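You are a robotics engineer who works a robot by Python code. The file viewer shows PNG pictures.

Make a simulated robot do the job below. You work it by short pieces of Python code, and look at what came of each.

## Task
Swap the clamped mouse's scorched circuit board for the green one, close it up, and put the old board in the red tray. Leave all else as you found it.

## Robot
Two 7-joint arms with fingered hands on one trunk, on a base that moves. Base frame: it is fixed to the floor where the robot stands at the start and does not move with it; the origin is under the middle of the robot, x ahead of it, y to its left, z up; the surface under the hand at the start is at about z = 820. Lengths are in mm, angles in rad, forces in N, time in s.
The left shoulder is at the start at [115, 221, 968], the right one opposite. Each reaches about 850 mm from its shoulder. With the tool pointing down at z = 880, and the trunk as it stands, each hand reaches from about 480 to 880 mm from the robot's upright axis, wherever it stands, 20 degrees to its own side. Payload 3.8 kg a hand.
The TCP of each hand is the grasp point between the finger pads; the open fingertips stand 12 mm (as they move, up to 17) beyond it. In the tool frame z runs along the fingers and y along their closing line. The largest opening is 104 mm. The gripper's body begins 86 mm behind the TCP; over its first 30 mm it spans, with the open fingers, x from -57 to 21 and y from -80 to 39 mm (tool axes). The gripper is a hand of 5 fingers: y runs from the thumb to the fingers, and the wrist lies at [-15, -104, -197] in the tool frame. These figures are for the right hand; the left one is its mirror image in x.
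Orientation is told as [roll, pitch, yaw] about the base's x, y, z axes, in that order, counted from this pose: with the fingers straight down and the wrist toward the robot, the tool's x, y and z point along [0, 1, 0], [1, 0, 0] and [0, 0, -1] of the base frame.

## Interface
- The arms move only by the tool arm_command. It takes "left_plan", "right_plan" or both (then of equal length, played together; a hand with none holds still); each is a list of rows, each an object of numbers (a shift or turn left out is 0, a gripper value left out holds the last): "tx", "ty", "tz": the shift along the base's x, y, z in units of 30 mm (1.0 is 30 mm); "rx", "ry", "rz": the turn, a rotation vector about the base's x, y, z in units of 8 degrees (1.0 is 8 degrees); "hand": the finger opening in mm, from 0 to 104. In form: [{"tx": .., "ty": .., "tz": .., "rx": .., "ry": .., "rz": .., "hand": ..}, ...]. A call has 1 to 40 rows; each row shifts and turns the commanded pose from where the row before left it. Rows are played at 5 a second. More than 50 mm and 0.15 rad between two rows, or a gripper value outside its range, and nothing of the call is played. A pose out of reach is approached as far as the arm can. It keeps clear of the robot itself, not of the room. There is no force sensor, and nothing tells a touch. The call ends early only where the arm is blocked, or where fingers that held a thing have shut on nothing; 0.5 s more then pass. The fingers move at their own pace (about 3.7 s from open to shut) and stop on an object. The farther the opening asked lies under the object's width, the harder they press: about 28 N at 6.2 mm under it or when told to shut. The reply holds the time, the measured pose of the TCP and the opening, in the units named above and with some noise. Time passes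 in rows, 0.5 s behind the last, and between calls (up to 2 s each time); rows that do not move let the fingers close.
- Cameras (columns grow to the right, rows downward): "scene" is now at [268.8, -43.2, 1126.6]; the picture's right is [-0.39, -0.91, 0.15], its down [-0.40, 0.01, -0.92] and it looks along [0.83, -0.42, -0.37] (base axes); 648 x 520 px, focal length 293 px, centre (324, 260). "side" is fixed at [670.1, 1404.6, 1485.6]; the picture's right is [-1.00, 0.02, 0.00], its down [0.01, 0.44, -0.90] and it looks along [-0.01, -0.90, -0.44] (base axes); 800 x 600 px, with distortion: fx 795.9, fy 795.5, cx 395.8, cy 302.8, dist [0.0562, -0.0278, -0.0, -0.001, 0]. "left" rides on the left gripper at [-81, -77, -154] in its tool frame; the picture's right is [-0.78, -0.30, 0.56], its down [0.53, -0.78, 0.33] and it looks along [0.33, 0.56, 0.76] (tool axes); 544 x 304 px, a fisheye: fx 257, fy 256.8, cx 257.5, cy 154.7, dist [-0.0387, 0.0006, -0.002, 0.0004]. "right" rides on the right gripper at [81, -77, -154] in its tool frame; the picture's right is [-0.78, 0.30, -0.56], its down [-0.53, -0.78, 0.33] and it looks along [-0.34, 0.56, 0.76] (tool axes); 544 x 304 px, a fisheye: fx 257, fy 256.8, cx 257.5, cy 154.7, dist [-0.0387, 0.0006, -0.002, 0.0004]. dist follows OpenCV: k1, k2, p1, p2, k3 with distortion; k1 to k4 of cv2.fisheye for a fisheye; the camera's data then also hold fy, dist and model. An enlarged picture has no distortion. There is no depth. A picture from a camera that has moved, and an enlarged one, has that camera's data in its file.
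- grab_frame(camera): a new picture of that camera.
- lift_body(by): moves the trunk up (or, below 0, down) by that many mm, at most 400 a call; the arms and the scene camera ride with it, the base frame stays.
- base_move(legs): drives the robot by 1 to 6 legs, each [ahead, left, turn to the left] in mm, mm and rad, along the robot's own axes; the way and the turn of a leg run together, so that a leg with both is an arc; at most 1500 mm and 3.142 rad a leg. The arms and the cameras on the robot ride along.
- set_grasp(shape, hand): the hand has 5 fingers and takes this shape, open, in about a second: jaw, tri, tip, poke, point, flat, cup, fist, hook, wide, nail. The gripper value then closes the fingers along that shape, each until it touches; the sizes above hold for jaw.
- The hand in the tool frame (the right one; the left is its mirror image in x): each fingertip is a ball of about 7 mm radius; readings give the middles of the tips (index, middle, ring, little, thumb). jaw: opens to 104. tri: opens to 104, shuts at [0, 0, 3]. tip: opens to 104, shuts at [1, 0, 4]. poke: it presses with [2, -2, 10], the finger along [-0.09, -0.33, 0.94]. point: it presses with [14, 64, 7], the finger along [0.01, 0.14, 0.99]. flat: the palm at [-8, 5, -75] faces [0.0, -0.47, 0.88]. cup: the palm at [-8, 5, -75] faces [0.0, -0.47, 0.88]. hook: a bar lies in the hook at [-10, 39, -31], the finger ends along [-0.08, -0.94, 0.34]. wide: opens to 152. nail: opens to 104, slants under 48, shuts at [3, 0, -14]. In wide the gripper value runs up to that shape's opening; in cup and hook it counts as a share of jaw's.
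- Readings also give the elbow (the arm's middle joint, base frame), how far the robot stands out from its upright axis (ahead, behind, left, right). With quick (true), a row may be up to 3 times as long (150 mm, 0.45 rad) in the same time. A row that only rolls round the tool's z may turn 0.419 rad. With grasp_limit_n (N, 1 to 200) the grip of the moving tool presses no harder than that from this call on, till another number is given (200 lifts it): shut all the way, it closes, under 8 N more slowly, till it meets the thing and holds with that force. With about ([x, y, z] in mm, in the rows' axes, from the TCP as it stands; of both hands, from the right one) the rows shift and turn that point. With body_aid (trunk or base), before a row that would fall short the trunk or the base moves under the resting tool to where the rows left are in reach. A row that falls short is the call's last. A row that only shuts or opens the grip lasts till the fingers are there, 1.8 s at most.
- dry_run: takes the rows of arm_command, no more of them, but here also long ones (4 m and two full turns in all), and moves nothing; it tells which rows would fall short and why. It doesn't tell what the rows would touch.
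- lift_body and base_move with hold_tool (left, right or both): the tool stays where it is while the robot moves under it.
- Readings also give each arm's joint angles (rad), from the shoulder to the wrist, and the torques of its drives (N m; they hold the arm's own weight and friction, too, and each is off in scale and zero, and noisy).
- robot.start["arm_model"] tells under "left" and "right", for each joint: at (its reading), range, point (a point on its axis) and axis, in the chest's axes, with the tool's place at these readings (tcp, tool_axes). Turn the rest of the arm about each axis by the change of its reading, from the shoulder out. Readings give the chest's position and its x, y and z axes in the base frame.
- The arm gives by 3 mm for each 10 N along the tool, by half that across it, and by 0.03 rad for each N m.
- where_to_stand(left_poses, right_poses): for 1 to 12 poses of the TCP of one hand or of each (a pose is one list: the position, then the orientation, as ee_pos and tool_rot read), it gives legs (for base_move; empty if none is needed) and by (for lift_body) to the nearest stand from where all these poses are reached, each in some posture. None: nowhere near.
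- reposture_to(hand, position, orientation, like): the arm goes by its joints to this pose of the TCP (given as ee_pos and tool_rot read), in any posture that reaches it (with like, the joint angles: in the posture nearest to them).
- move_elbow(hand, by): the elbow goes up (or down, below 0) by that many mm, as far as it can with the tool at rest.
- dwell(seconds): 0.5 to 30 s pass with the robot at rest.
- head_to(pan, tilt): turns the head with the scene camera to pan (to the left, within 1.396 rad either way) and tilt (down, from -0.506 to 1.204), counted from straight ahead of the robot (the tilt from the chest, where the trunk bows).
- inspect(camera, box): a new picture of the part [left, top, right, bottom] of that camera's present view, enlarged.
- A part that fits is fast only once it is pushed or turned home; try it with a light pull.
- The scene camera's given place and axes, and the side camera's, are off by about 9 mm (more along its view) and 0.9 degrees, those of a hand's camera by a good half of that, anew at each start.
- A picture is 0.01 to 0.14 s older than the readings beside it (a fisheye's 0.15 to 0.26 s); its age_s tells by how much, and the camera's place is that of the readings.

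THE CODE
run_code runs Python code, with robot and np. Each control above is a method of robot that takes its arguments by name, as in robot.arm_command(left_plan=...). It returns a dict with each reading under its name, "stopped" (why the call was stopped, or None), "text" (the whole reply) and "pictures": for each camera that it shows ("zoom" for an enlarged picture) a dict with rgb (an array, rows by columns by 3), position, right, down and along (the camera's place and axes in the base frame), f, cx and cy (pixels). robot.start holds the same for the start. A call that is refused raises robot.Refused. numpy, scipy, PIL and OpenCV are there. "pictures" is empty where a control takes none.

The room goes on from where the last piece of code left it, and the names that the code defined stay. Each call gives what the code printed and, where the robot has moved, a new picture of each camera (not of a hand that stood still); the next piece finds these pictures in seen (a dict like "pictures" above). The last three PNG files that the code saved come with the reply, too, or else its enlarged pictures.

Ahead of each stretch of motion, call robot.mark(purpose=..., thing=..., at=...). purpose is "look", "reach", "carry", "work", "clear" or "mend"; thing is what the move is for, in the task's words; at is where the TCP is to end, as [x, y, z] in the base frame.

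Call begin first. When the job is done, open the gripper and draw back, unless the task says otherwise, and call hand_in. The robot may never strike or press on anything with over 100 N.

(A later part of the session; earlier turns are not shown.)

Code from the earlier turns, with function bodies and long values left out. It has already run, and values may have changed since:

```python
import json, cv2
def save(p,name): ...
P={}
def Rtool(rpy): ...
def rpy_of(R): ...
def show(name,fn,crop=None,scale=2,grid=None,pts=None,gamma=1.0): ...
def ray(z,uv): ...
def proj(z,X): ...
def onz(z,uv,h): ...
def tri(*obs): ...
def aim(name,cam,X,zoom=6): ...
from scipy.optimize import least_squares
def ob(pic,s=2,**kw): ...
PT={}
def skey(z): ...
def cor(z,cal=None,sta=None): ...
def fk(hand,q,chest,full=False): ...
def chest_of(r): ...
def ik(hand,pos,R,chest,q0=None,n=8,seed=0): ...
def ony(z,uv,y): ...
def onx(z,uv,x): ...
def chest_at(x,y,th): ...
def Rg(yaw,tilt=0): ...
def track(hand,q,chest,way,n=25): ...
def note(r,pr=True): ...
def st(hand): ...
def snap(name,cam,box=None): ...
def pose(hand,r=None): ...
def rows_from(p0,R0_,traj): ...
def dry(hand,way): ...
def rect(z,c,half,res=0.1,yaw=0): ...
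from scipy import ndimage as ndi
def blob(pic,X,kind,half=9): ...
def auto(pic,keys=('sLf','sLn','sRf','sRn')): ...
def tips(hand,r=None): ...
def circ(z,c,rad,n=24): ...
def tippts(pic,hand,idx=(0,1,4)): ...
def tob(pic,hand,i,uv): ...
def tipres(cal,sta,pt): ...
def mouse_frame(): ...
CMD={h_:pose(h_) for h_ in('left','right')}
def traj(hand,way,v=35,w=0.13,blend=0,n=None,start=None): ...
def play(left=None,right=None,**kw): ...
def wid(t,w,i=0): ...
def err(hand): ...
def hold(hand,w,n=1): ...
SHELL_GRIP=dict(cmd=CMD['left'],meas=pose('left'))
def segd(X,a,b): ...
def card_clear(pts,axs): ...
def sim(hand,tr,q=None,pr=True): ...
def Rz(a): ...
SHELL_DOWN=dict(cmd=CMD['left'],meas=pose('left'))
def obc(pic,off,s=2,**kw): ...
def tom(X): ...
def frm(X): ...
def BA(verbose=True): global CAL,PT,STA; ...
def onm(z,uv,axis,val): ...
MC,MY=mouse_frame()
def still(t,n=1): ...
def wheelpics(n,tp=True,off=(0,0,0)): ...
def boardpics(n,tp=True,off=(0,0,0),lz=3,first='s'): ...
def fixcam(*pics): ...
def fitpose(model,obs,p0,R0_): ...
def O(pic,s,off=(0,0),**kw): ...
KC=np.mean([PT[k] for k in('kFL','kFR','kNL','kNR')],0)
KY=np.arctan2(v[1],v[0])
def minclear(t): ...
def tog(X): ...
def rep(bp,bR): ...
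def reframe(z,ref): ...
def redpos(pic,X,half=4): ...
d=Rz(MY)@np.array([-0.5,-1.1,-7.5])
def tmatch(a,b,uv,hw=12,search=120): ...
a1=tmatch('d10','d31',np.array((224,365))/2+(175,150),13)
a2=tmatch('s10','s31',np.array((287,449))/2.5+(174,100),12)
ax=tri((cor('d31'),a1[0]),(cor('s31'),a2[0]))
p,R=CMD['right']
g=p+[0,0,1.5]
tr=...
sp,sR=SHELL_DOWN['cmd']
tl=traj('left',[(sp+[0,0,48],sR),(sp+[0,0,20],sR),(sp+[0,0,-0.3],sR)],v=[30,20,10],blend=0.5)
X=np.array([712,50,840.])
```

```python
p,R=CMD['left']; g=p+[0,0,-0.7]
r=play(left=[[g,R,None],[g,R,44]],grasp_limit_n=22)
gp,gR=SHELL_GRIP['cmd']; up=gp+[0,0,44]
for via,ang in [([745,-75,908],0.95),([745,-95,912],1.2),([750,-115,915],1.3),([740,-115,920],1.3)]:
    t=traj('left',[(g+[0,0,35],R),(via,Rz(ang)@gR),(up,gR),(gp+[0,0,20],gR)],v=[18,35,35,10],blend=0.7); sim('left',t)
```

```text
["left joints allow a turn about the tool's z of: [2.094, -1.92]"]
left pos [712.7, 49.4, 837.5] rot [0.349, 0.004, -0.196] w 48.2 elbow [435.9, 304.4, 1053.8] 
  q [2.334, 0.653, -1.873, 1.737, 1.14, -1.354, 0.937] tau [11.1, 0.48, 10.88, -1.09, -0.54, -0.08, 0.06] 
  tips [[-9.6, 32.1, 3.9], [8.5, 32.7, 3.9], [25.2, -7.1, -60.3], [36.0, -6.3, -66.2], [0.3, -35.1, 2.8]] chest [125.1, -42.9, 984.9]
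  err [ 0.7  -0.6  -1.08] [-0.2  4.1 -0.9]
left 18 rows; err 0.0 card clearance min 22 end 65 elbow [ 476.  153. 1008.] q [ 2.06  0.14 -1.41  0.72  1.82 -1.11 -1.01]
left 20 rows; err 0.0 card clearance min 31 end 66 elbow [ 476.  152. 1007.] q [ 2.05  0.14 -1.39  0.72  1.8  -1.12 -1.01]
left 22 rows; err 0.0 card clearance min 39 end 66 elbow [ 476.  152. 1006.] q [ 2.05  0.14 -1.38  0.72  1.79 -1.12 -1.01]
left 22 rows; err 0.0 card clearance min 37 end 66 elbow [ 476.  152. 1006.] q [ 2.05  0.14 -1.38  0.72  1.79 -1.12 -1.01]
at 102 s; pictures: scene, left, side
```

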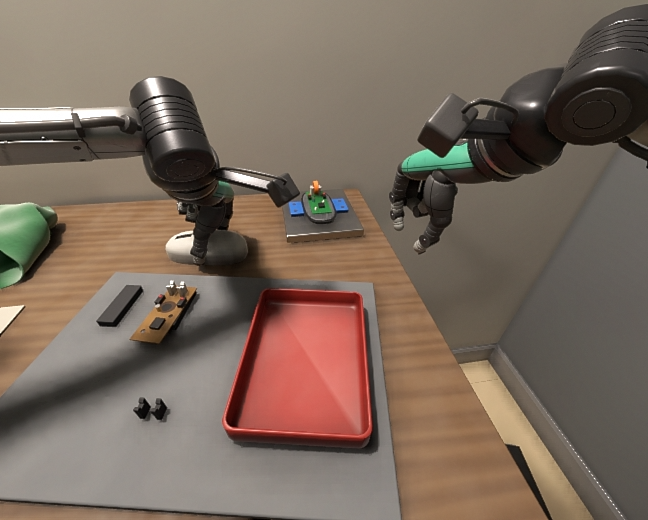

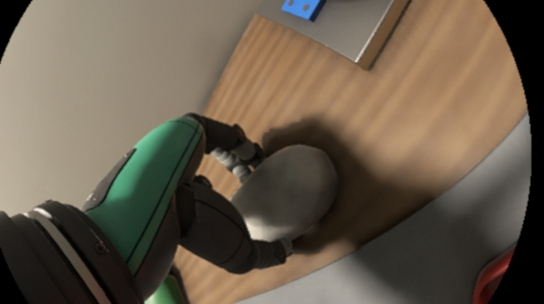

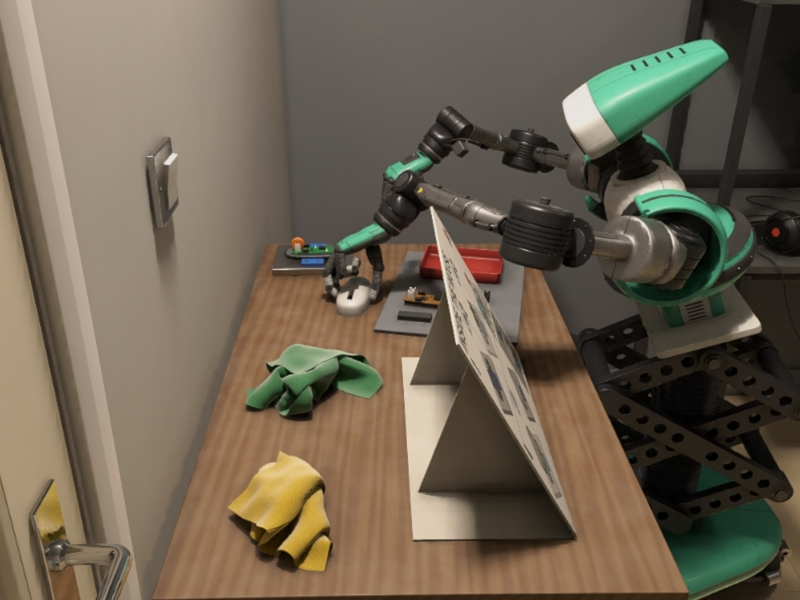

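```python
g,R=CMD['left']
t=traj('left',[(g+[0,0,35],R),([748,-108,914],Rz(1.27)@gR),(up,gR),(gp+[0,0,15],gR)],v=[18,35,35,10],blend=0.6); sim('left',t)
tr=traj('right',[([500,-350,950],Rz(0.1)@Rg(0,0.05))],v=30); sim('right',tr)
robot.mark(purpose='carry',thing='mouse shell',at=gp.tolist())
r=play(left=still(t),right=tr)
def shellpics(n):
    aim('l'+n,'left',MC+[10,0,20],2.6); aim('s'+n,'scene',MC+[0,0,20],8); aim('d'+n,'side',MC+[0,0,22],9); auto('s'+n); auto('l'+n)
    show('l'+n,'a.png',scale=1.2,gamma=0.7); show('s'+n,'b.png',scale=2,crop=(100,40,560,500),gamma=0.7); show('d'+n,'c.png',crop=(110,120,690,440),gamma=0.7)
shellpics('34')
```

```text
left 22 rows; err 0.0 card clearance min 37 end 64 elbow [ 477.  154. 1004.] q [ 2.04  0.14 -1.39  0.73  1.79 -1.11 -1.  ]
right 9 rows; err 0.0 card clearance min 475 end 597 elbow [ 164. -559.  984.] q [ 1.85  1.46 -0.87  2.25 -1.59  1.47 -2.54]
["left joints allow a turn about the tool's z of: [0.175, -2.443]", "right joints allow a turn about the tool's z of: [1.92, -0.349]"]
left pos [798.2, -135.1, 874.9] rot [0.351, -0.002, -1.543] w 48.2 elbow [472.8, 153.2, 999.0] 
  q [2.023, 0.138, -1.34, 0.735, 1.744, -1.126, -0.998] tau [14.27, 0.28, 8.2, 2.43, 0.41, 0.53, -0.01] 
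  tips [[-8.1, 31.4, 4.1], [8.9, 30.9, 4.0], [24.9, -3.8, -65.7], [37.1, -6.3, -69.8], [0.3, -35.1, 2.8]] chest [124.0, -43.8, 984.5]
  err [ 0.31 -0.74 -1.08] [-2.  -1.1  2.1]
right pos [500.6, -348.9, 950.5] rot [0.003, -0.054, 0.1] w 33.5 elbow [164.8, -558.5, 984.2] 
  q [1.833, 1.45, -0.846, 2.244, -1.588, 1.471, -2.543] tau [10.29, 0.76, 5.7, -2.3, -0.32, -0.82, -0.05] 
  tips [[0.3, 23.5, 3.6], [-9.0, -3.6, -46.3], [-25.3, -7.4, -55.2], [-37.1, -8.3, -62.2], [0.1, -24.2, 3.3]] chest [124.0, -43.8, 984.5]
  err [0.6 1.1 0.5] [ 3.4 -3.7  0.2]
s34 [('sLf', [-0.32, -0.16]), ('sLn', [-0.44, -0.25]), ('sRf', [-0.19, -0.17]), ('sRn', [-0.11, -0.12])]
l34 [('sLf', [-0.43, 1.8]), ('sLn', [-0.22, 1.67])]
at 107 s; pictures: scene, right, left, side, a.png, b.png, c.png
```

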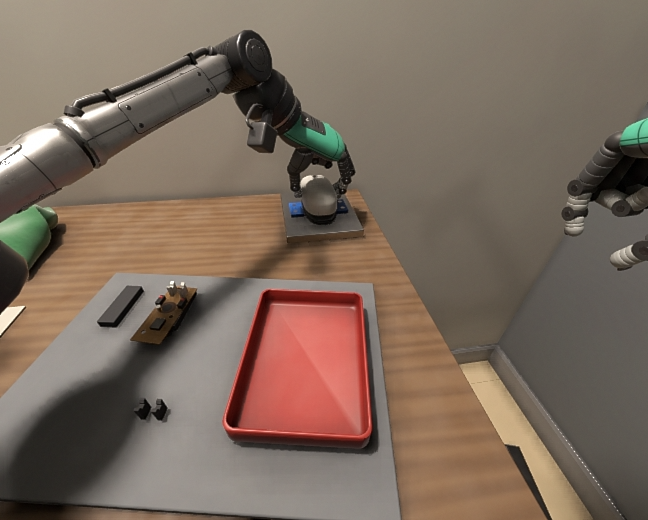

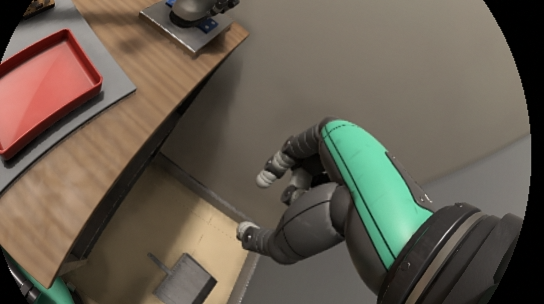

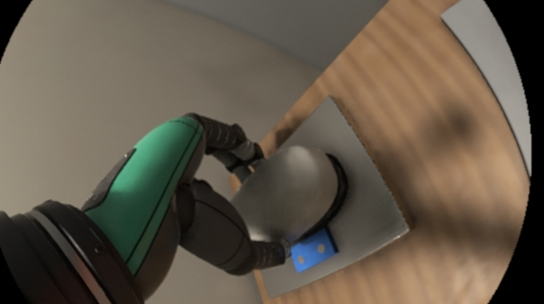

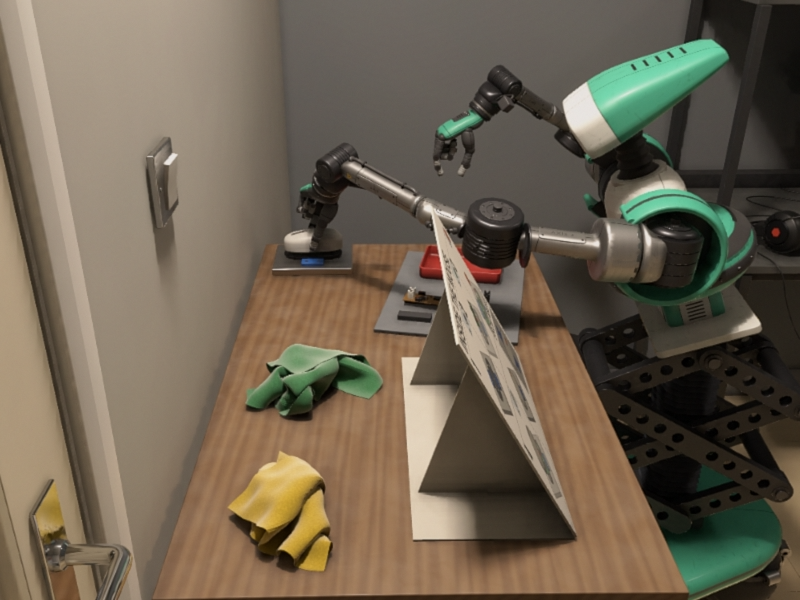

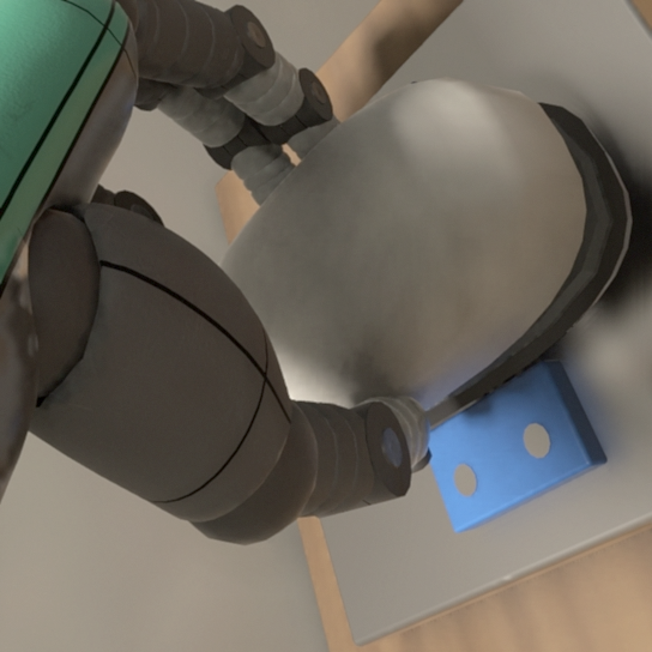

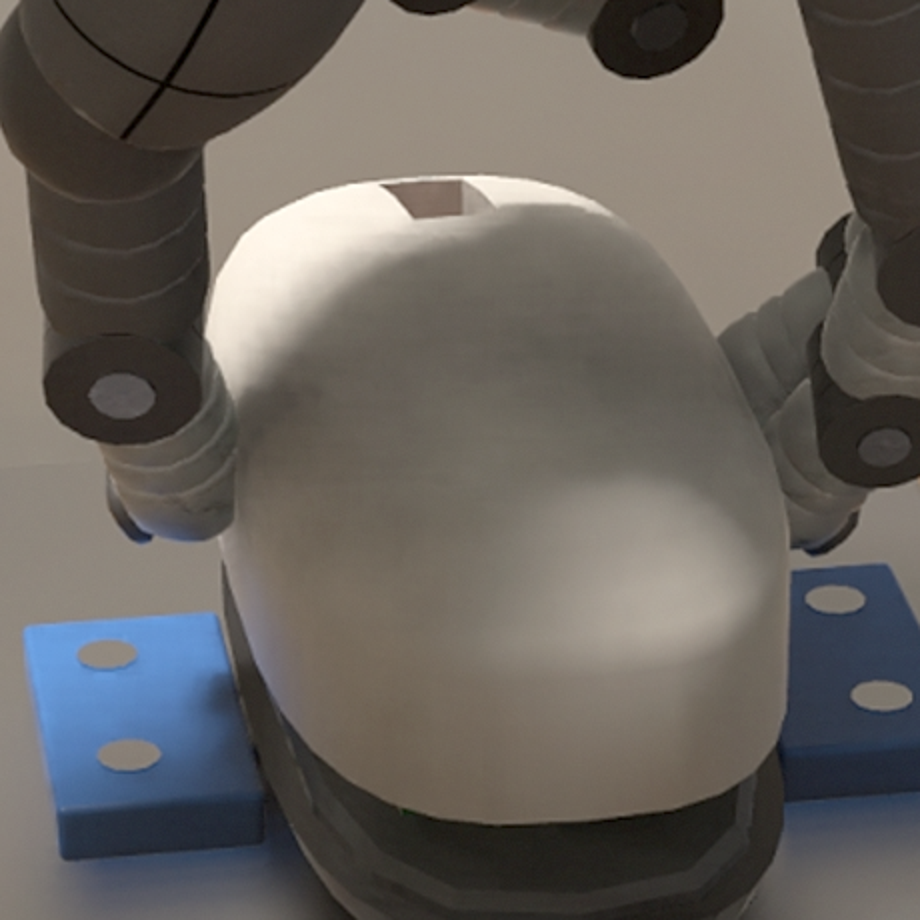

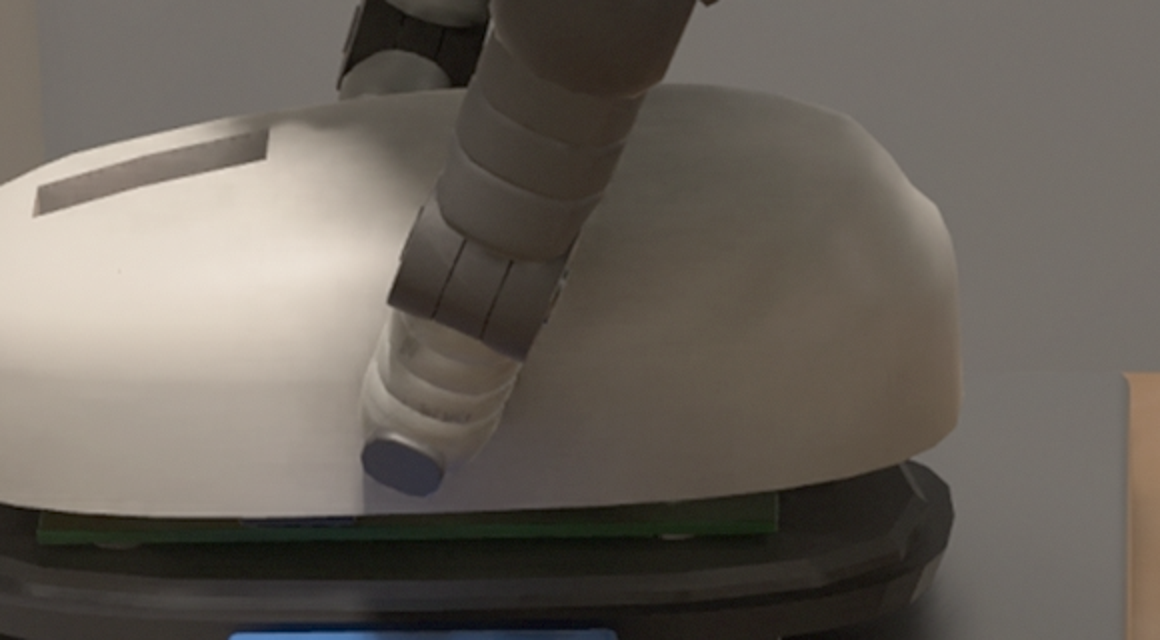

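```python
def edge(z,uv,n,rng,step=0.25):
    a=z['rgb'].astype(np.float32); s=np.arange(-rng-2,rng+2.01,step); tg=np.array([-n[1],n[0]]); k=np.arange(-4,4.1,1)
    XY=(uv[None,None]+s[:,None,None]*n+k[None,:,None]*tg-0.5).astype(np.float32)
    pr=cv2.remap(np.sqrt(a+4),XY[...,0],XY[...,1],cv2.INTER_LINEAR).mean(1)
    gr=np.linalg.norm(ndi.gaussian_filter1d(pr,0.8/step,axis=0,order=1),axis=1); gr[np.abs(s)>rng]=0; i=gr.argmax()
    return s[i],gr[i]/step
def shellF(X):
    r=((np.abs(X[:,0])/60)**2.6+(np.abs(X[:,1])/28)**2.6)**(1/2.6); H=np.interp(X[:,0],[-60,-20,20,60],[22,22,19,13])
    return (r**2.6+(np.maximum(X[:,2]-17,0)/H)**2.6)**(1/2.6)+np.maximum(-X[:,2],0)
def build(pic,sc,poly,rim):
    z=cor(pic); poly=np.array(poly,float)/sc; tg=np.gradient(poly,axis=0); out=[]
    for uv,t_ in zip(poly,tg):
        n=np.array([t_[1],-t_[0]])/np.linalg.norm(t_); s,gm=edge(z,uv,n,3); uv=uv+s*n
        t2=np.array([-n[1],n[0]]); sa,_=edge(z,uv+6*t2,n,3); sb,_=edge(z,uv-6*t2,n,3); t3=12*t2+(sa-sb)*n; n=np.array([t3[1],-t3[0]])/np.linalg.norm(t3)
        if rim: X=onm(z,uv,2,-0.1)
        else:
            o,d=ray(z,uv); o=tom(o); d=Rz(-MY)@d; L=o+np.outer(np.arange(-90,90,0.5)-o@d,d); X=L[shellF(L).argmin()]
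        out.append((z['cam'],X,n))
    return out
SM=build('d_mouse',2,[(50,610),(48,575),(48,540),(62,492),(100,463),(160,440),(250,417),(550,402),(620,409),(660,418),(705,450),(742,495),(748,540),(750,580),(750,615)],False)+build('d_mouse',2,[(100,671),(130,676),(170,680),(210,682),(250,684),(540,680),(570,678),(600,676),(650,670),(690,663)],True)
SM+=build('s3_mouse',1.5,[(353,490),(352,460),(353,425),(365,385),(390,360),(430,347),(530,344),(560,350),(595,375),(625,415),(650,465),(668,520),(673,560),(673,590),(671,620)],False)+build('s3_mouse',1.5,[(385,640),(410,675),(430,693),(470,709),(500,714),(530,716),(560,715),(590,712),(620,707),(640,697),(655,683)],True)
def fitshell(n,x0):
    pics={'side':'d'+n,'scene':'s'+n}; fixcam('s'+n); Z={k:cor(v) for k,v in pics.items()}; x=np.array(x0,float)
    T=lambda x,X: frm(x[:3]+cv2.Rodrigues(np.deg2rad(x[3:]))[0]@X)
    for rng in (12,6,3):
        E=[]
        for c,X,nn in SM:
            uv=proj(Z[c],T(x,X)); s,gm=edge(Z[c],uv,nn,rng)
            if gm>0.08: E.append((c,X,nn,uv+s*nn))
        f=lambda x: np.r_[[(proj(Z[c],T(x,X))-uv)@nn for c,X,nn,uv in E],x[3:]*0.3]
        s=least_squares(f,x,loss='cauchy',f_scale=rng/4); x=s.x
    print('shell offset',x[:3],'rpy deg',x[3:],'n',len(E),'of',len(SM),'median res %.2f'%np.median(np.abs(s.fun)))
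    for (c,pn),fn in zip(pics.items(),('c.png','b.png')):
        show(pn,fn,scale=1.5,gamma=0.7,pts=[proj(Z[c],T(x,X)) for cc,X,_ in SM if cc==c]+[proj(Z[c],T(x,tom(PT[k]))) for k in('wFL','wFR','wRL','wRR')],crop=(30,120,690,470) if c=='side' else (100,60,560,520))
    return x
xs=fitshell('34',[0,0,14,0,0,0])
```

```text
shell offset [-1.35  0.91 13.7 ] rpy deg [0.12 1.22 0.45] n 51 of 51 median res 0.31
at 107 s; pictures: c.png, b.png
```

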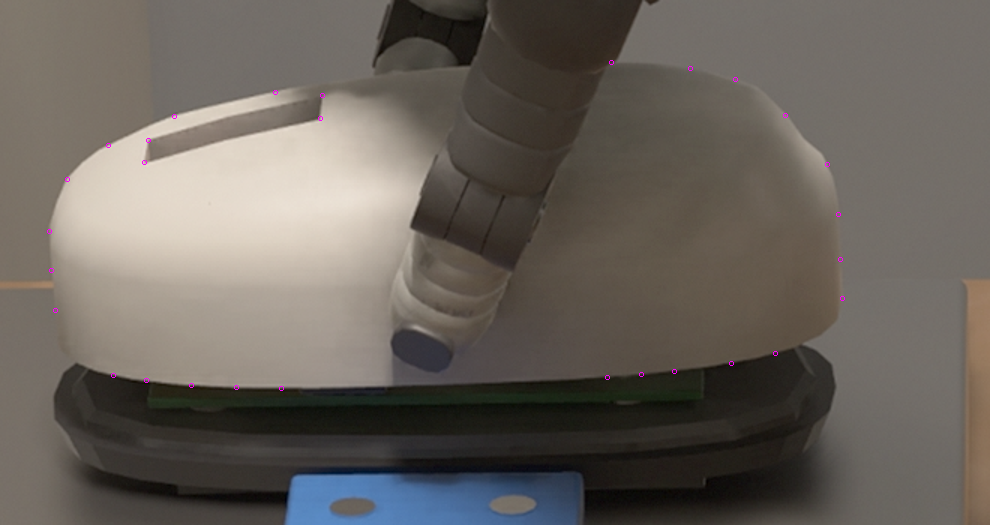

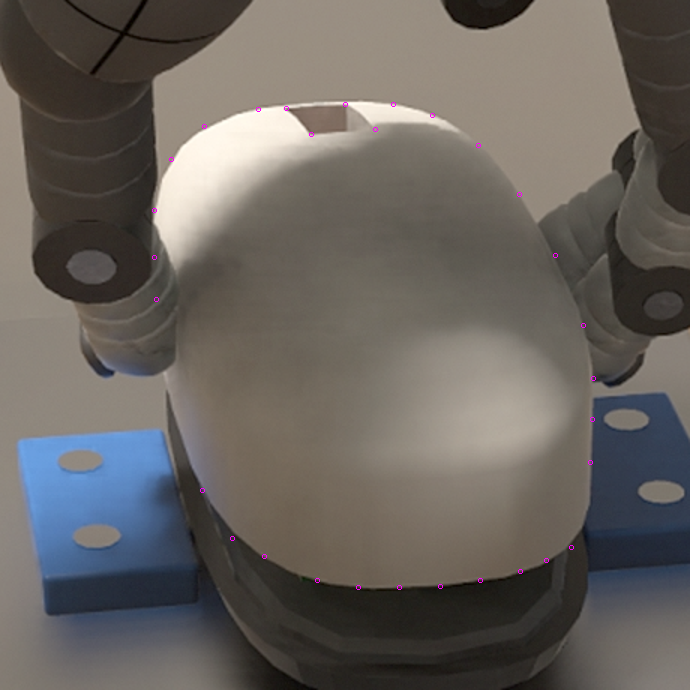

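```python
def shell_target(xs,z):
    cp,cR=CMD['left']; Sp=frm(xs[:3]); SR=Rz(MY)@cv2.Rodrigues(np.deg2rad(xs[3:]))[0]
    rel_p=cR.T@(Sp-cp); rel_R=cR.T@SR; Rk=Rz(MY)@rel_R.T
    return frm([0,0,z])-Rk@rel_p,Rk
robot.mark(purpose='work',thing='mouse shell',at=shell_target(xs,0)[0].tolist())
r=play(left=traj('left',[shell_target(xs,12),shell_target(xs,5.2)],v=2.5))
shellpics('35'); xs=fitshell('35',[0,0,5.2,0,0,0])
```

```text
["left joints allow a turn about the tool's z of: [0.175, -2.443]"]
left pos [798.9, -136.0, 865.6] rot [0.372, -0.004, -1.552] w 47.8 elbow [479.2, 161.8, 997.6] 
  q [2.019, 0.162, -1.386, 0.777, 1.77, -1.077, -1.005] tau [14.26, 1.32, 8.33, 2.48, 0.28, 0.53, 0.06] 
  tips [[-8.1, 31.4, 4.1], [8.9, 30.9, 4.0], [24.9, -3.8, -65.7], [37.1, -6.3, -69.8], [0.3, -35.1, 2.8]] chest [124.0, -43.8, 984.6]
  err [ 0.05 -0.79 -1.87] [-2.  -0.7  1. ]
s35 [('sLf', [-0.36, -0.1]), ('sRn', [-0.1, -0.05])]
l35 [('sLf', [-1.9, -0.19]), ('sLn', [-1.84, -0.39])]
shell offset [ 0.48 -0.24  5.14] rpy deg [ 0.08 -0.01 -0.12] n 51 of 51 median res 0.40
at 109 s; pictures: scene, left, side, a.png, c.png, b.png
```

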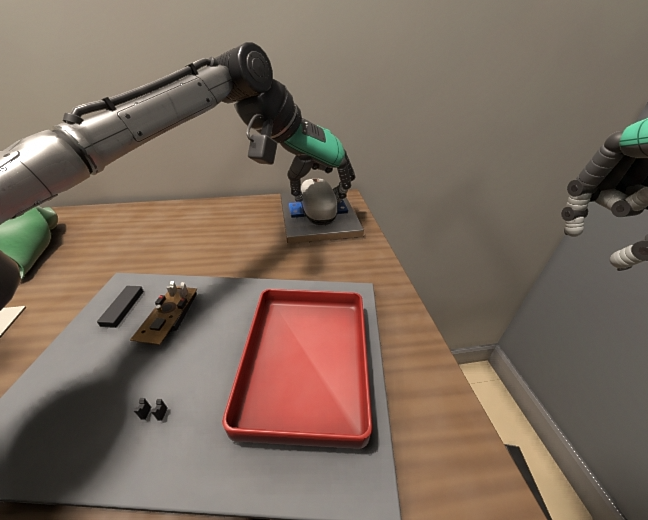

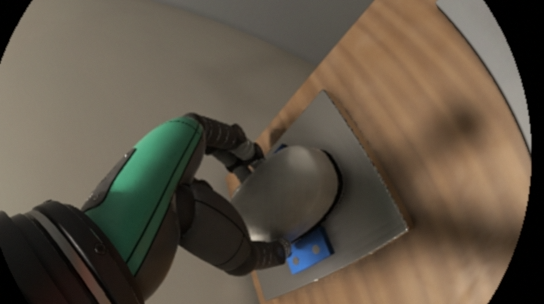

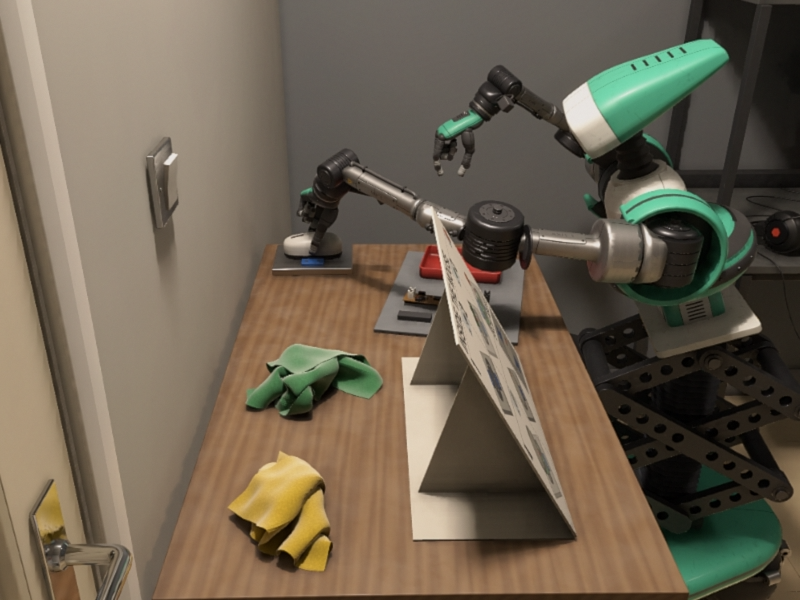

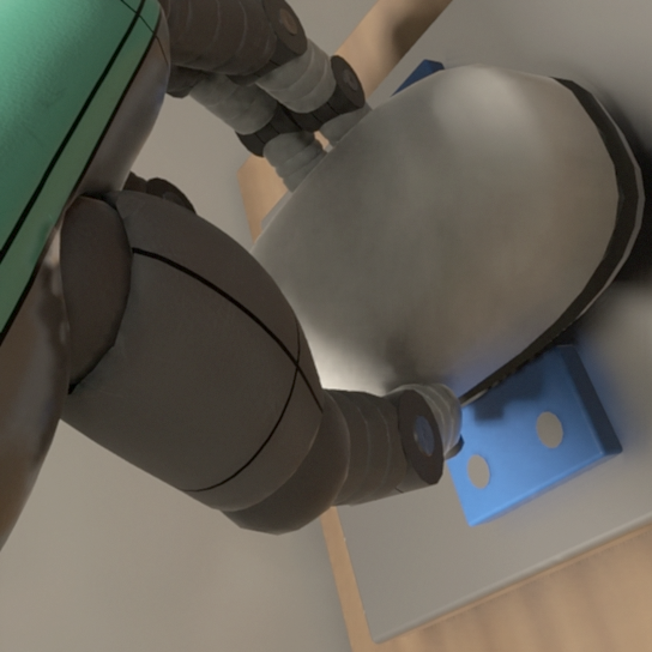

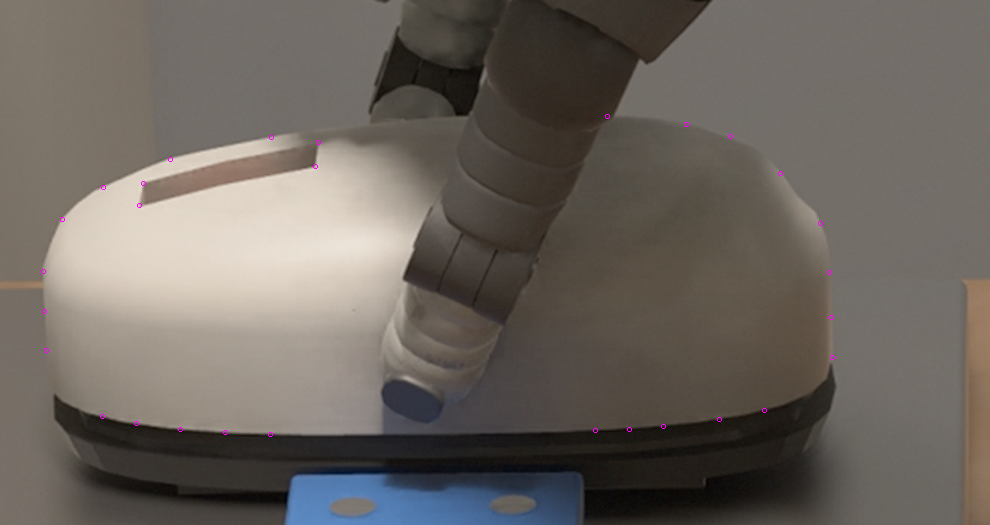

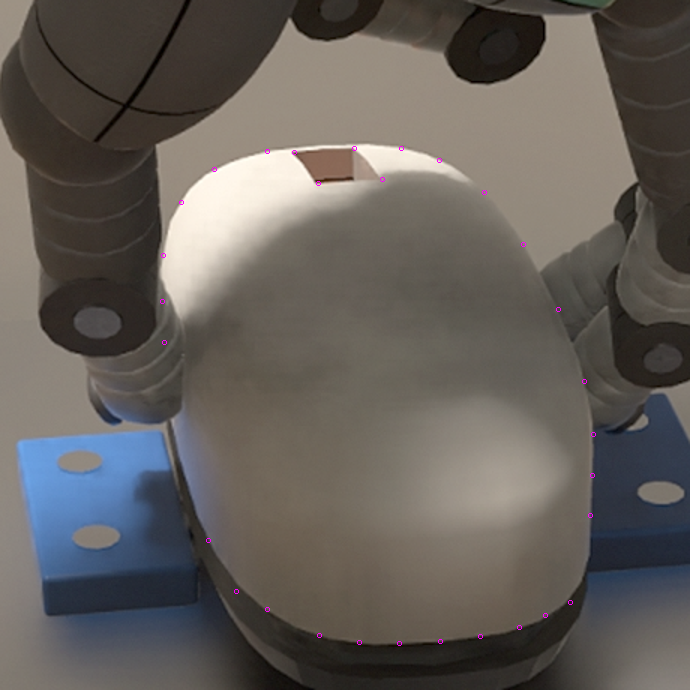

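```python
SEAT=shell_target(xs,0)
r=play(left=still(traj('left',[shell_target(xs,4),shell_target(xs,-6)],v=2),1))
shellpics('36'); xs=fitshell('36',[0,0,0.5,0,0,0])
```

```text
["left joints allow a turn about the tool's z of: [0.175, -2.618]"]
left pos [798.4, -135.6, 860.4] rot [0.376, -0.007, -1.551] w 47.9 elbow [481.4, 162.9, 993.7] 
  q [2.005, 0.175, -1.386, 0.799, 1.759, -1.061, -0.995] tau [10.05, 0.08, 4.43, 1.81, 0.33, -0.35, 0.11] 
  tips [[-8.1, 31.4, 4.1], [9.3, 31.6, 3.8], [24.9, -3.8, -65.7], [37.1, -6.3, -69.8], [0.8, -34.5, 3.0]] chest [122.9, -42.6, 984.9]
  err [ 0.03 -0.64  4.06] [-3.5 -5.  -0.1]
s36 [('sRn', [-0.02, 0.01])]
l36 []
shell offset [-0.05 -0.02 -0.12] rpy deg [ 0.47 -0.03 -0.05] n 51 of 51 median res 0.37
at 111 s; pictures: scene, left, side, a.png, c.png, b.png
```

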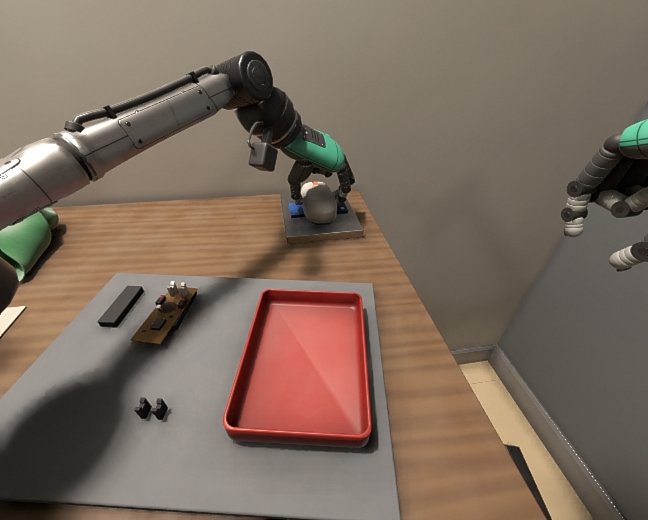

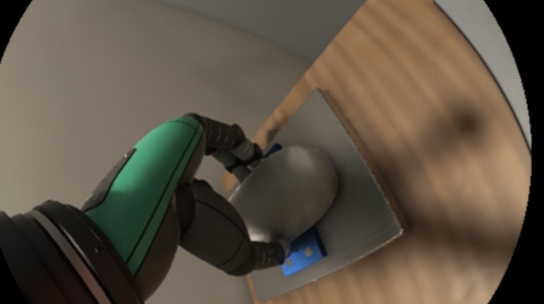

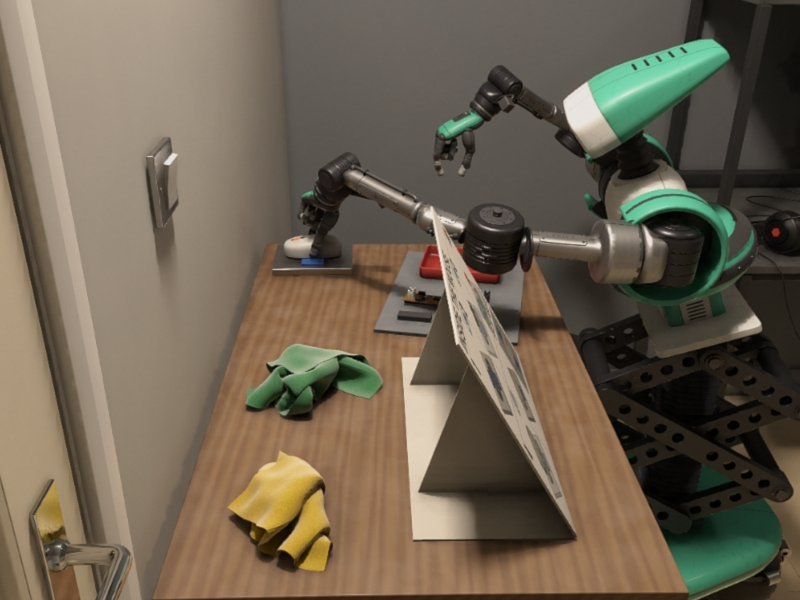

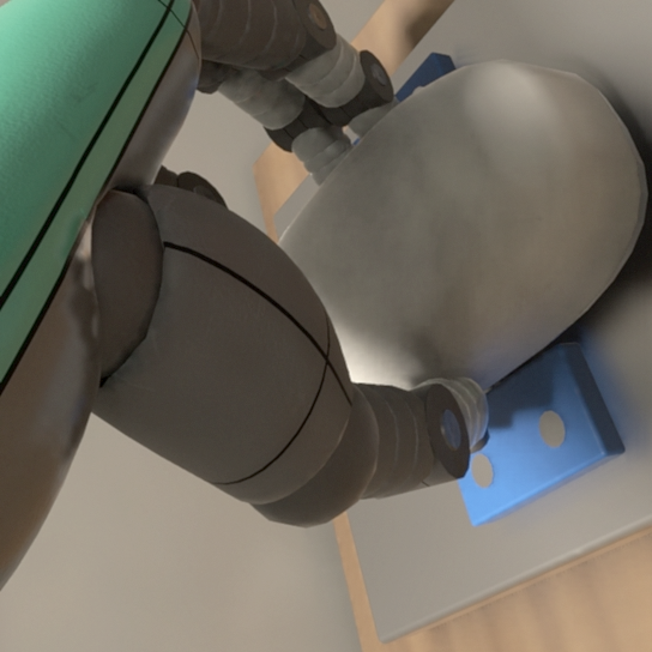

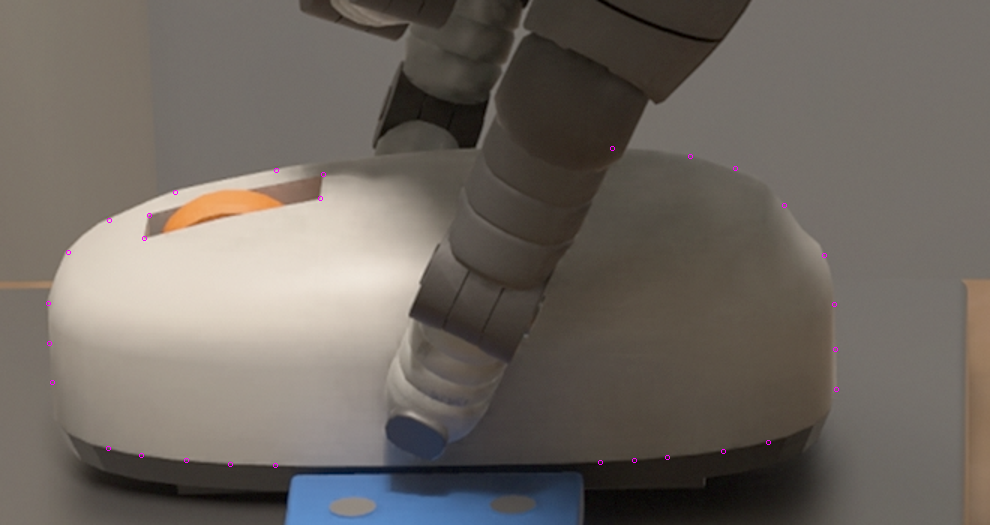

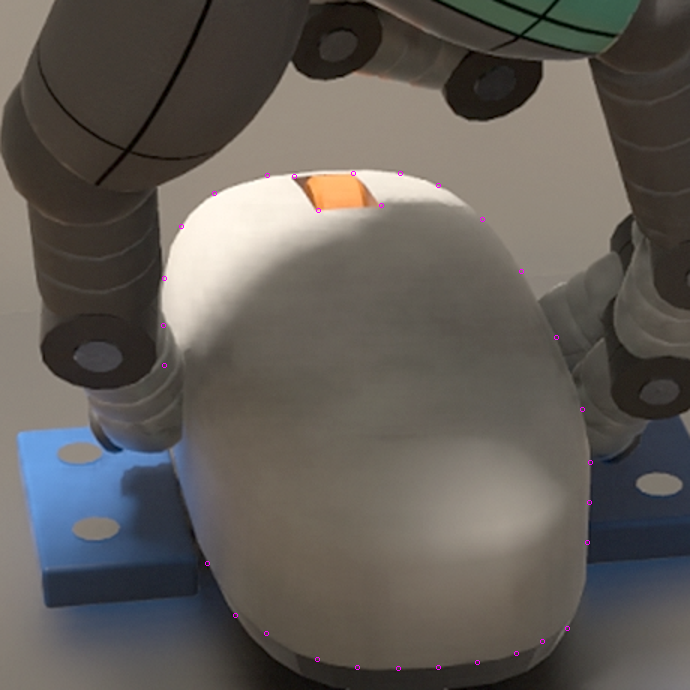

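```python
r=play(left=still(traj('left',[(SEAT[0]+[0,0,1.8],SEAT[1])],v=2),1))
shellpics('37'); xs=fitshell('37',[0,0,0.8,0,0,0])
```

```text
["left joints allow a turn about the tool's z of: [0.175, -2.443]"]
left pos [798.4, -135.6, 861.0] rot [0.372, -0.003, -1.553] w 48.1 elbow [476.2, 161.7, 993.2] 
  q [2.009, 0.169, -1.381, 0.792, 1.759, -1.073, -0.998] tau [15.24, 1.06, 9.6, 3.11, 0.48, 0.61, 0.05] 
  tips [[-7.7, 32.2, 4.2], [9.3, 31.6, 3.8], [24.9, -3.8, -65.7], [37.1, -6.3, -69.8], [-0.1, -34.7, 3.6]] chest [124.6, -43.1, 984.3]
  err [ 0.03 -0.64 -3.14] [ 0.4 -0.9 -2.1]
s37 [('sLf', [-0.34, -0.13]), ('sRn', [-0.02, -0.04])]
l37 []
shell offset [-0.01 -0.06 -0.1 ] rpy deg [ 0.42 -0.02 -0.17] n 51 of 51 median res 0.32
at 112 s; pictures: scene, side, a.png, c.png, b.png
```

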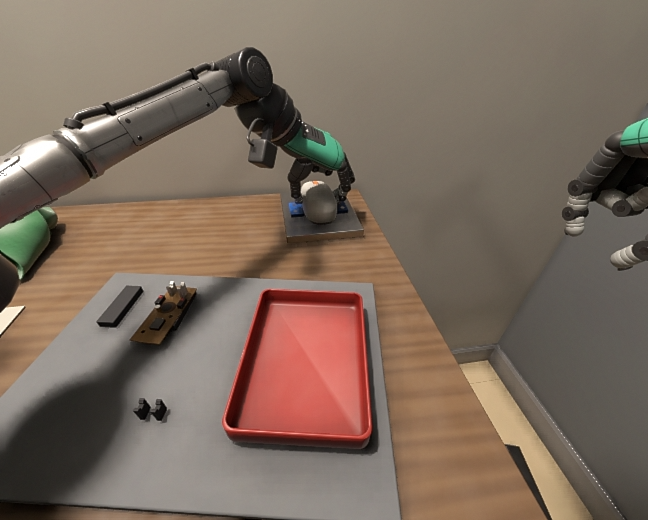

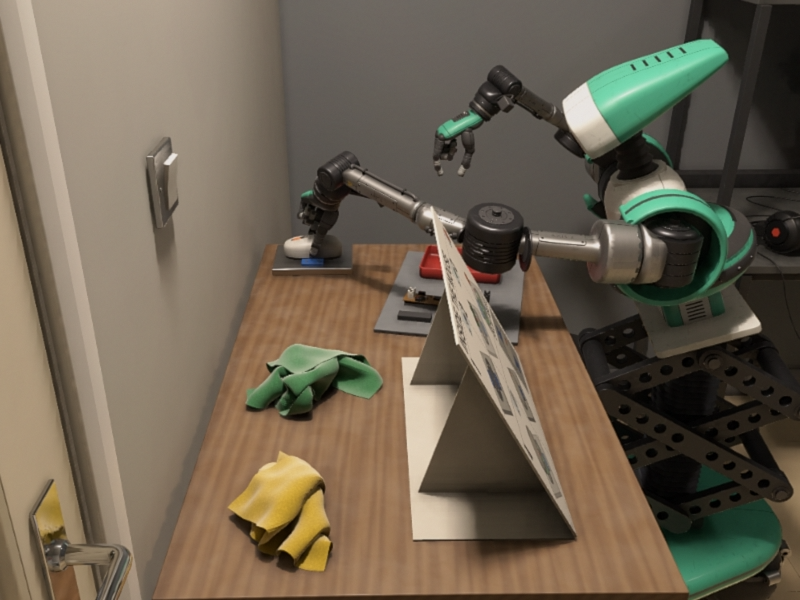

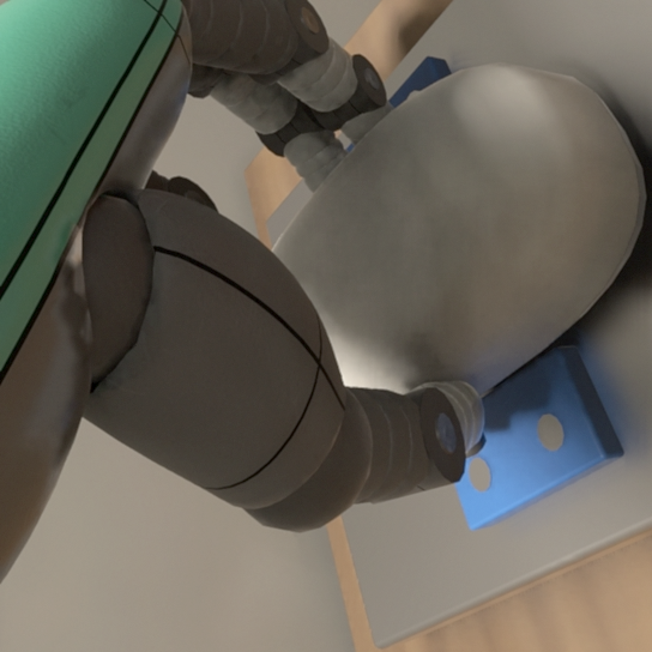

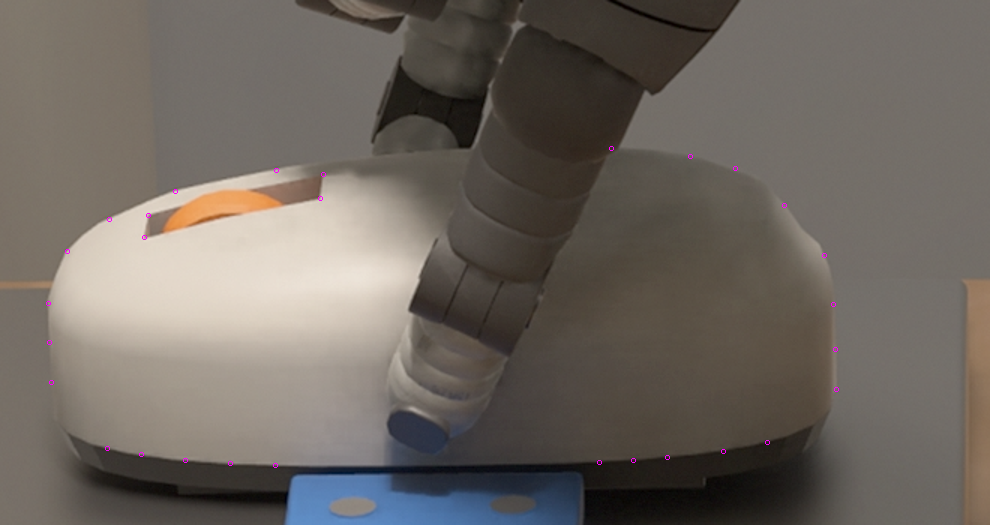

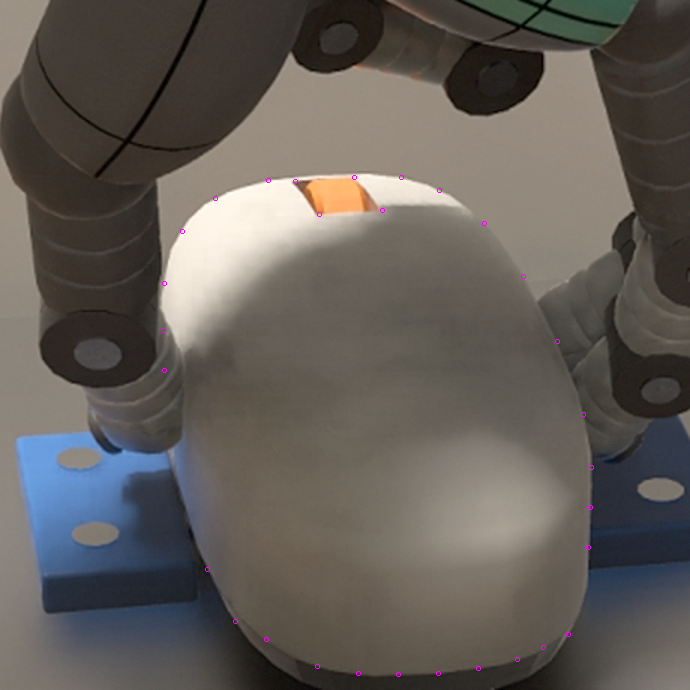

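```python
r=play(left=[[SEAT[0]+[0,0,3.1],SEAT[1],None],[SEAT[0]+[0,0,3.1],SEAT[1],None]])
shellpics('38'); xs=fitshell('38',[0,0,0.8,0,0,0])
```

```text
["left joints allow a turn about the tool's z of: [0.175, -2.443]"]
left pos [798.7, -135.6, 861.4] rot [0.372, -0.002, -1.555] w 47.6 elbow [478.2, 160.9, 994.0] 
  q [2.009, 0.166, -1.379, 0.785, 1.761, -1.077, -1.004] tau [17.6, 1.54, 11.0, 2.68, 0.42, 1.09, 0.12] 
  tips [[-9.3, 32.6, 4.2], [9.0, 30.9, 4.2], [24.9, -3.8, -65.7], [37.1, -6.3, -69.8], [-0.7, -35.0, 3.4]] chest [124.6, -43.0, 984.3]
  err [ 0.33 -0.64 -4.04] [ 1.4 -0.9 -4.1]
s38 [('sLf', [-0.27, -0.09]), ('sRn', [0.07, -0.03])]
l38 [('sLf', [0.94, 0.71])]
shell offset [ 0.   -0.1  -0.11] rpy deg [ 0.42  0.   -0.18] n 51 of 51 median res 0.31
at 113 s; pictures: scene, side, a.png, c.png, b.png
```

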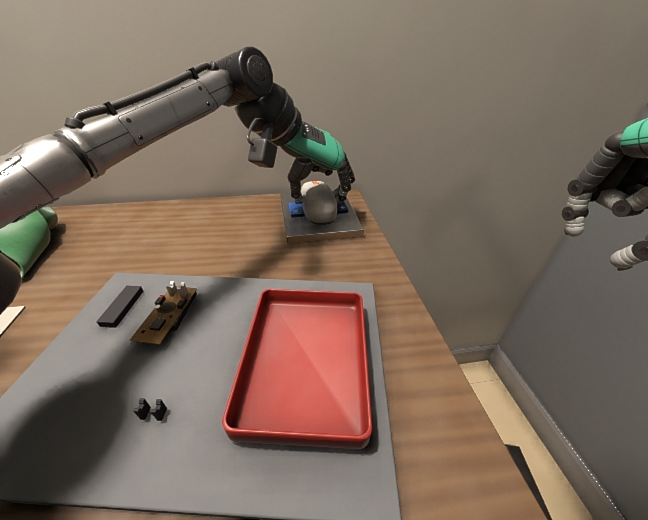

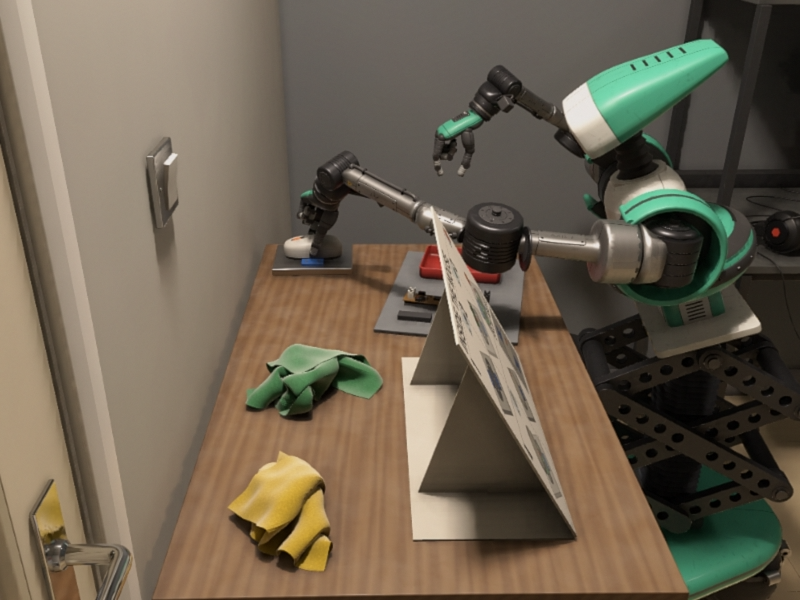

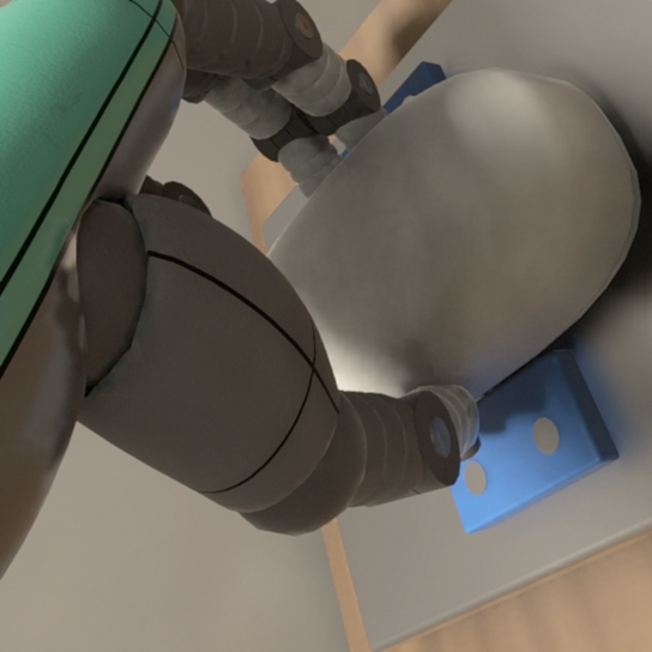

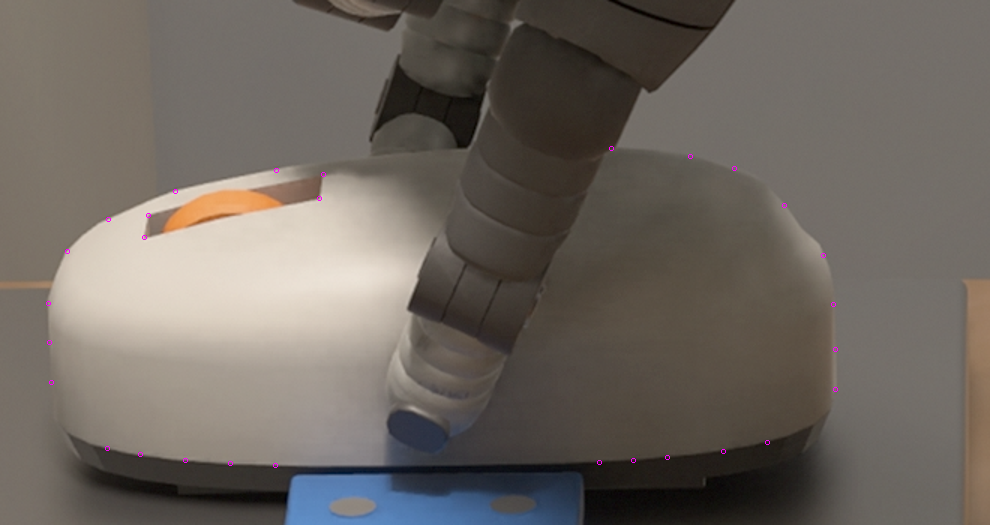

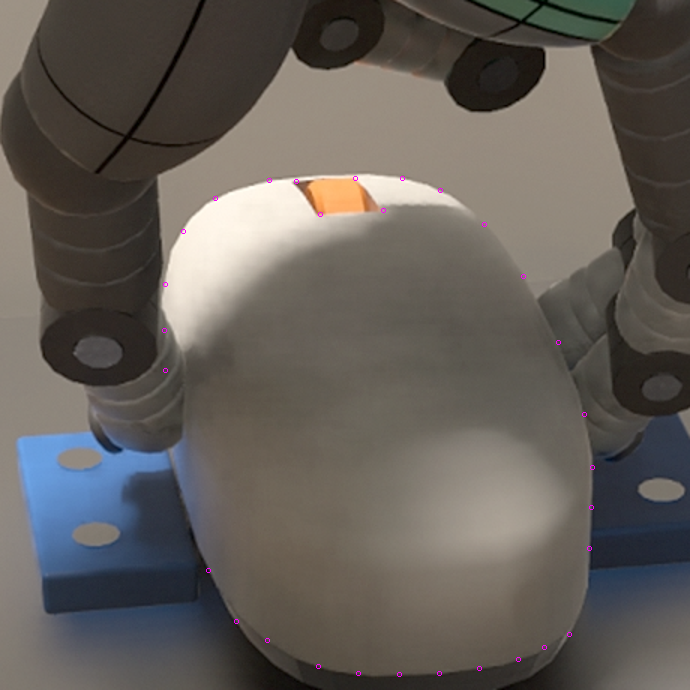

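```python
aim('s38o','scene',KC+[0,20,3],6); aim('d38o','side',KC+[15,30,5],9); aim('s38t','scene',[495,-80,835],3)
show('s38o','a.png',scale=1.5,gamma=0.6); show('d38o','b.png',scale=1.5,gamma=0.7,crop=(100,100,700,450)); show('s38t','c.png',scale=1.3)
p,R=CMD['left']; RO=Rz(KY)@Rg(0,0.008)
for via,ang in [([748,-108,914],1.27),([760,-120,925],1.27),([750,-110,940],1.3)]:
    t=traj('left',[(p+[0,0,42],R),(via,Rz(ang)@gR),(KC+[0,0,60],RO),(KC+[0,0,6],RO)],v=[18,35,35,12],blend=0.6); sim('left',t)
t=traj('left',[(p+[0,0,42],R),([750,-100,930],RO),(KC+[0,0,60],RO),(KC+[0,0,6],RO)],v=[18,35,35,12],blend=0.6); sim('left',t)
```

```text
left 26 rows; err 0.0 card clearance min 35 end 72 elbow [ 358.  404. 1020.] q [ 2.31  1.11 -1.71  2.27  1.23 -1.3   1.13]
left 26 rows; err 0.0 card clearance min 43 end 73 elbow [ 358.  404. 1022.] q [ 2.32  1.11 -1.72  2.27  1.23 -1.29  1.13]
left 26 rows; err 0.0 card clearance min 40 end 73 elbow [ 358.  404. 1022.] q [ 2.31  1.11 -1.72  2.27  1.23 -1.3   1.13]
left 27 rows; err 0.0 card clearance min 27 end 73 elbow [ 358.  404. 1021.] q [ 2.31  1.11 -1.72  2.27  1.23 -1.3   1.13]
at 113 s; pictures: a.png, b.png, c.png
```

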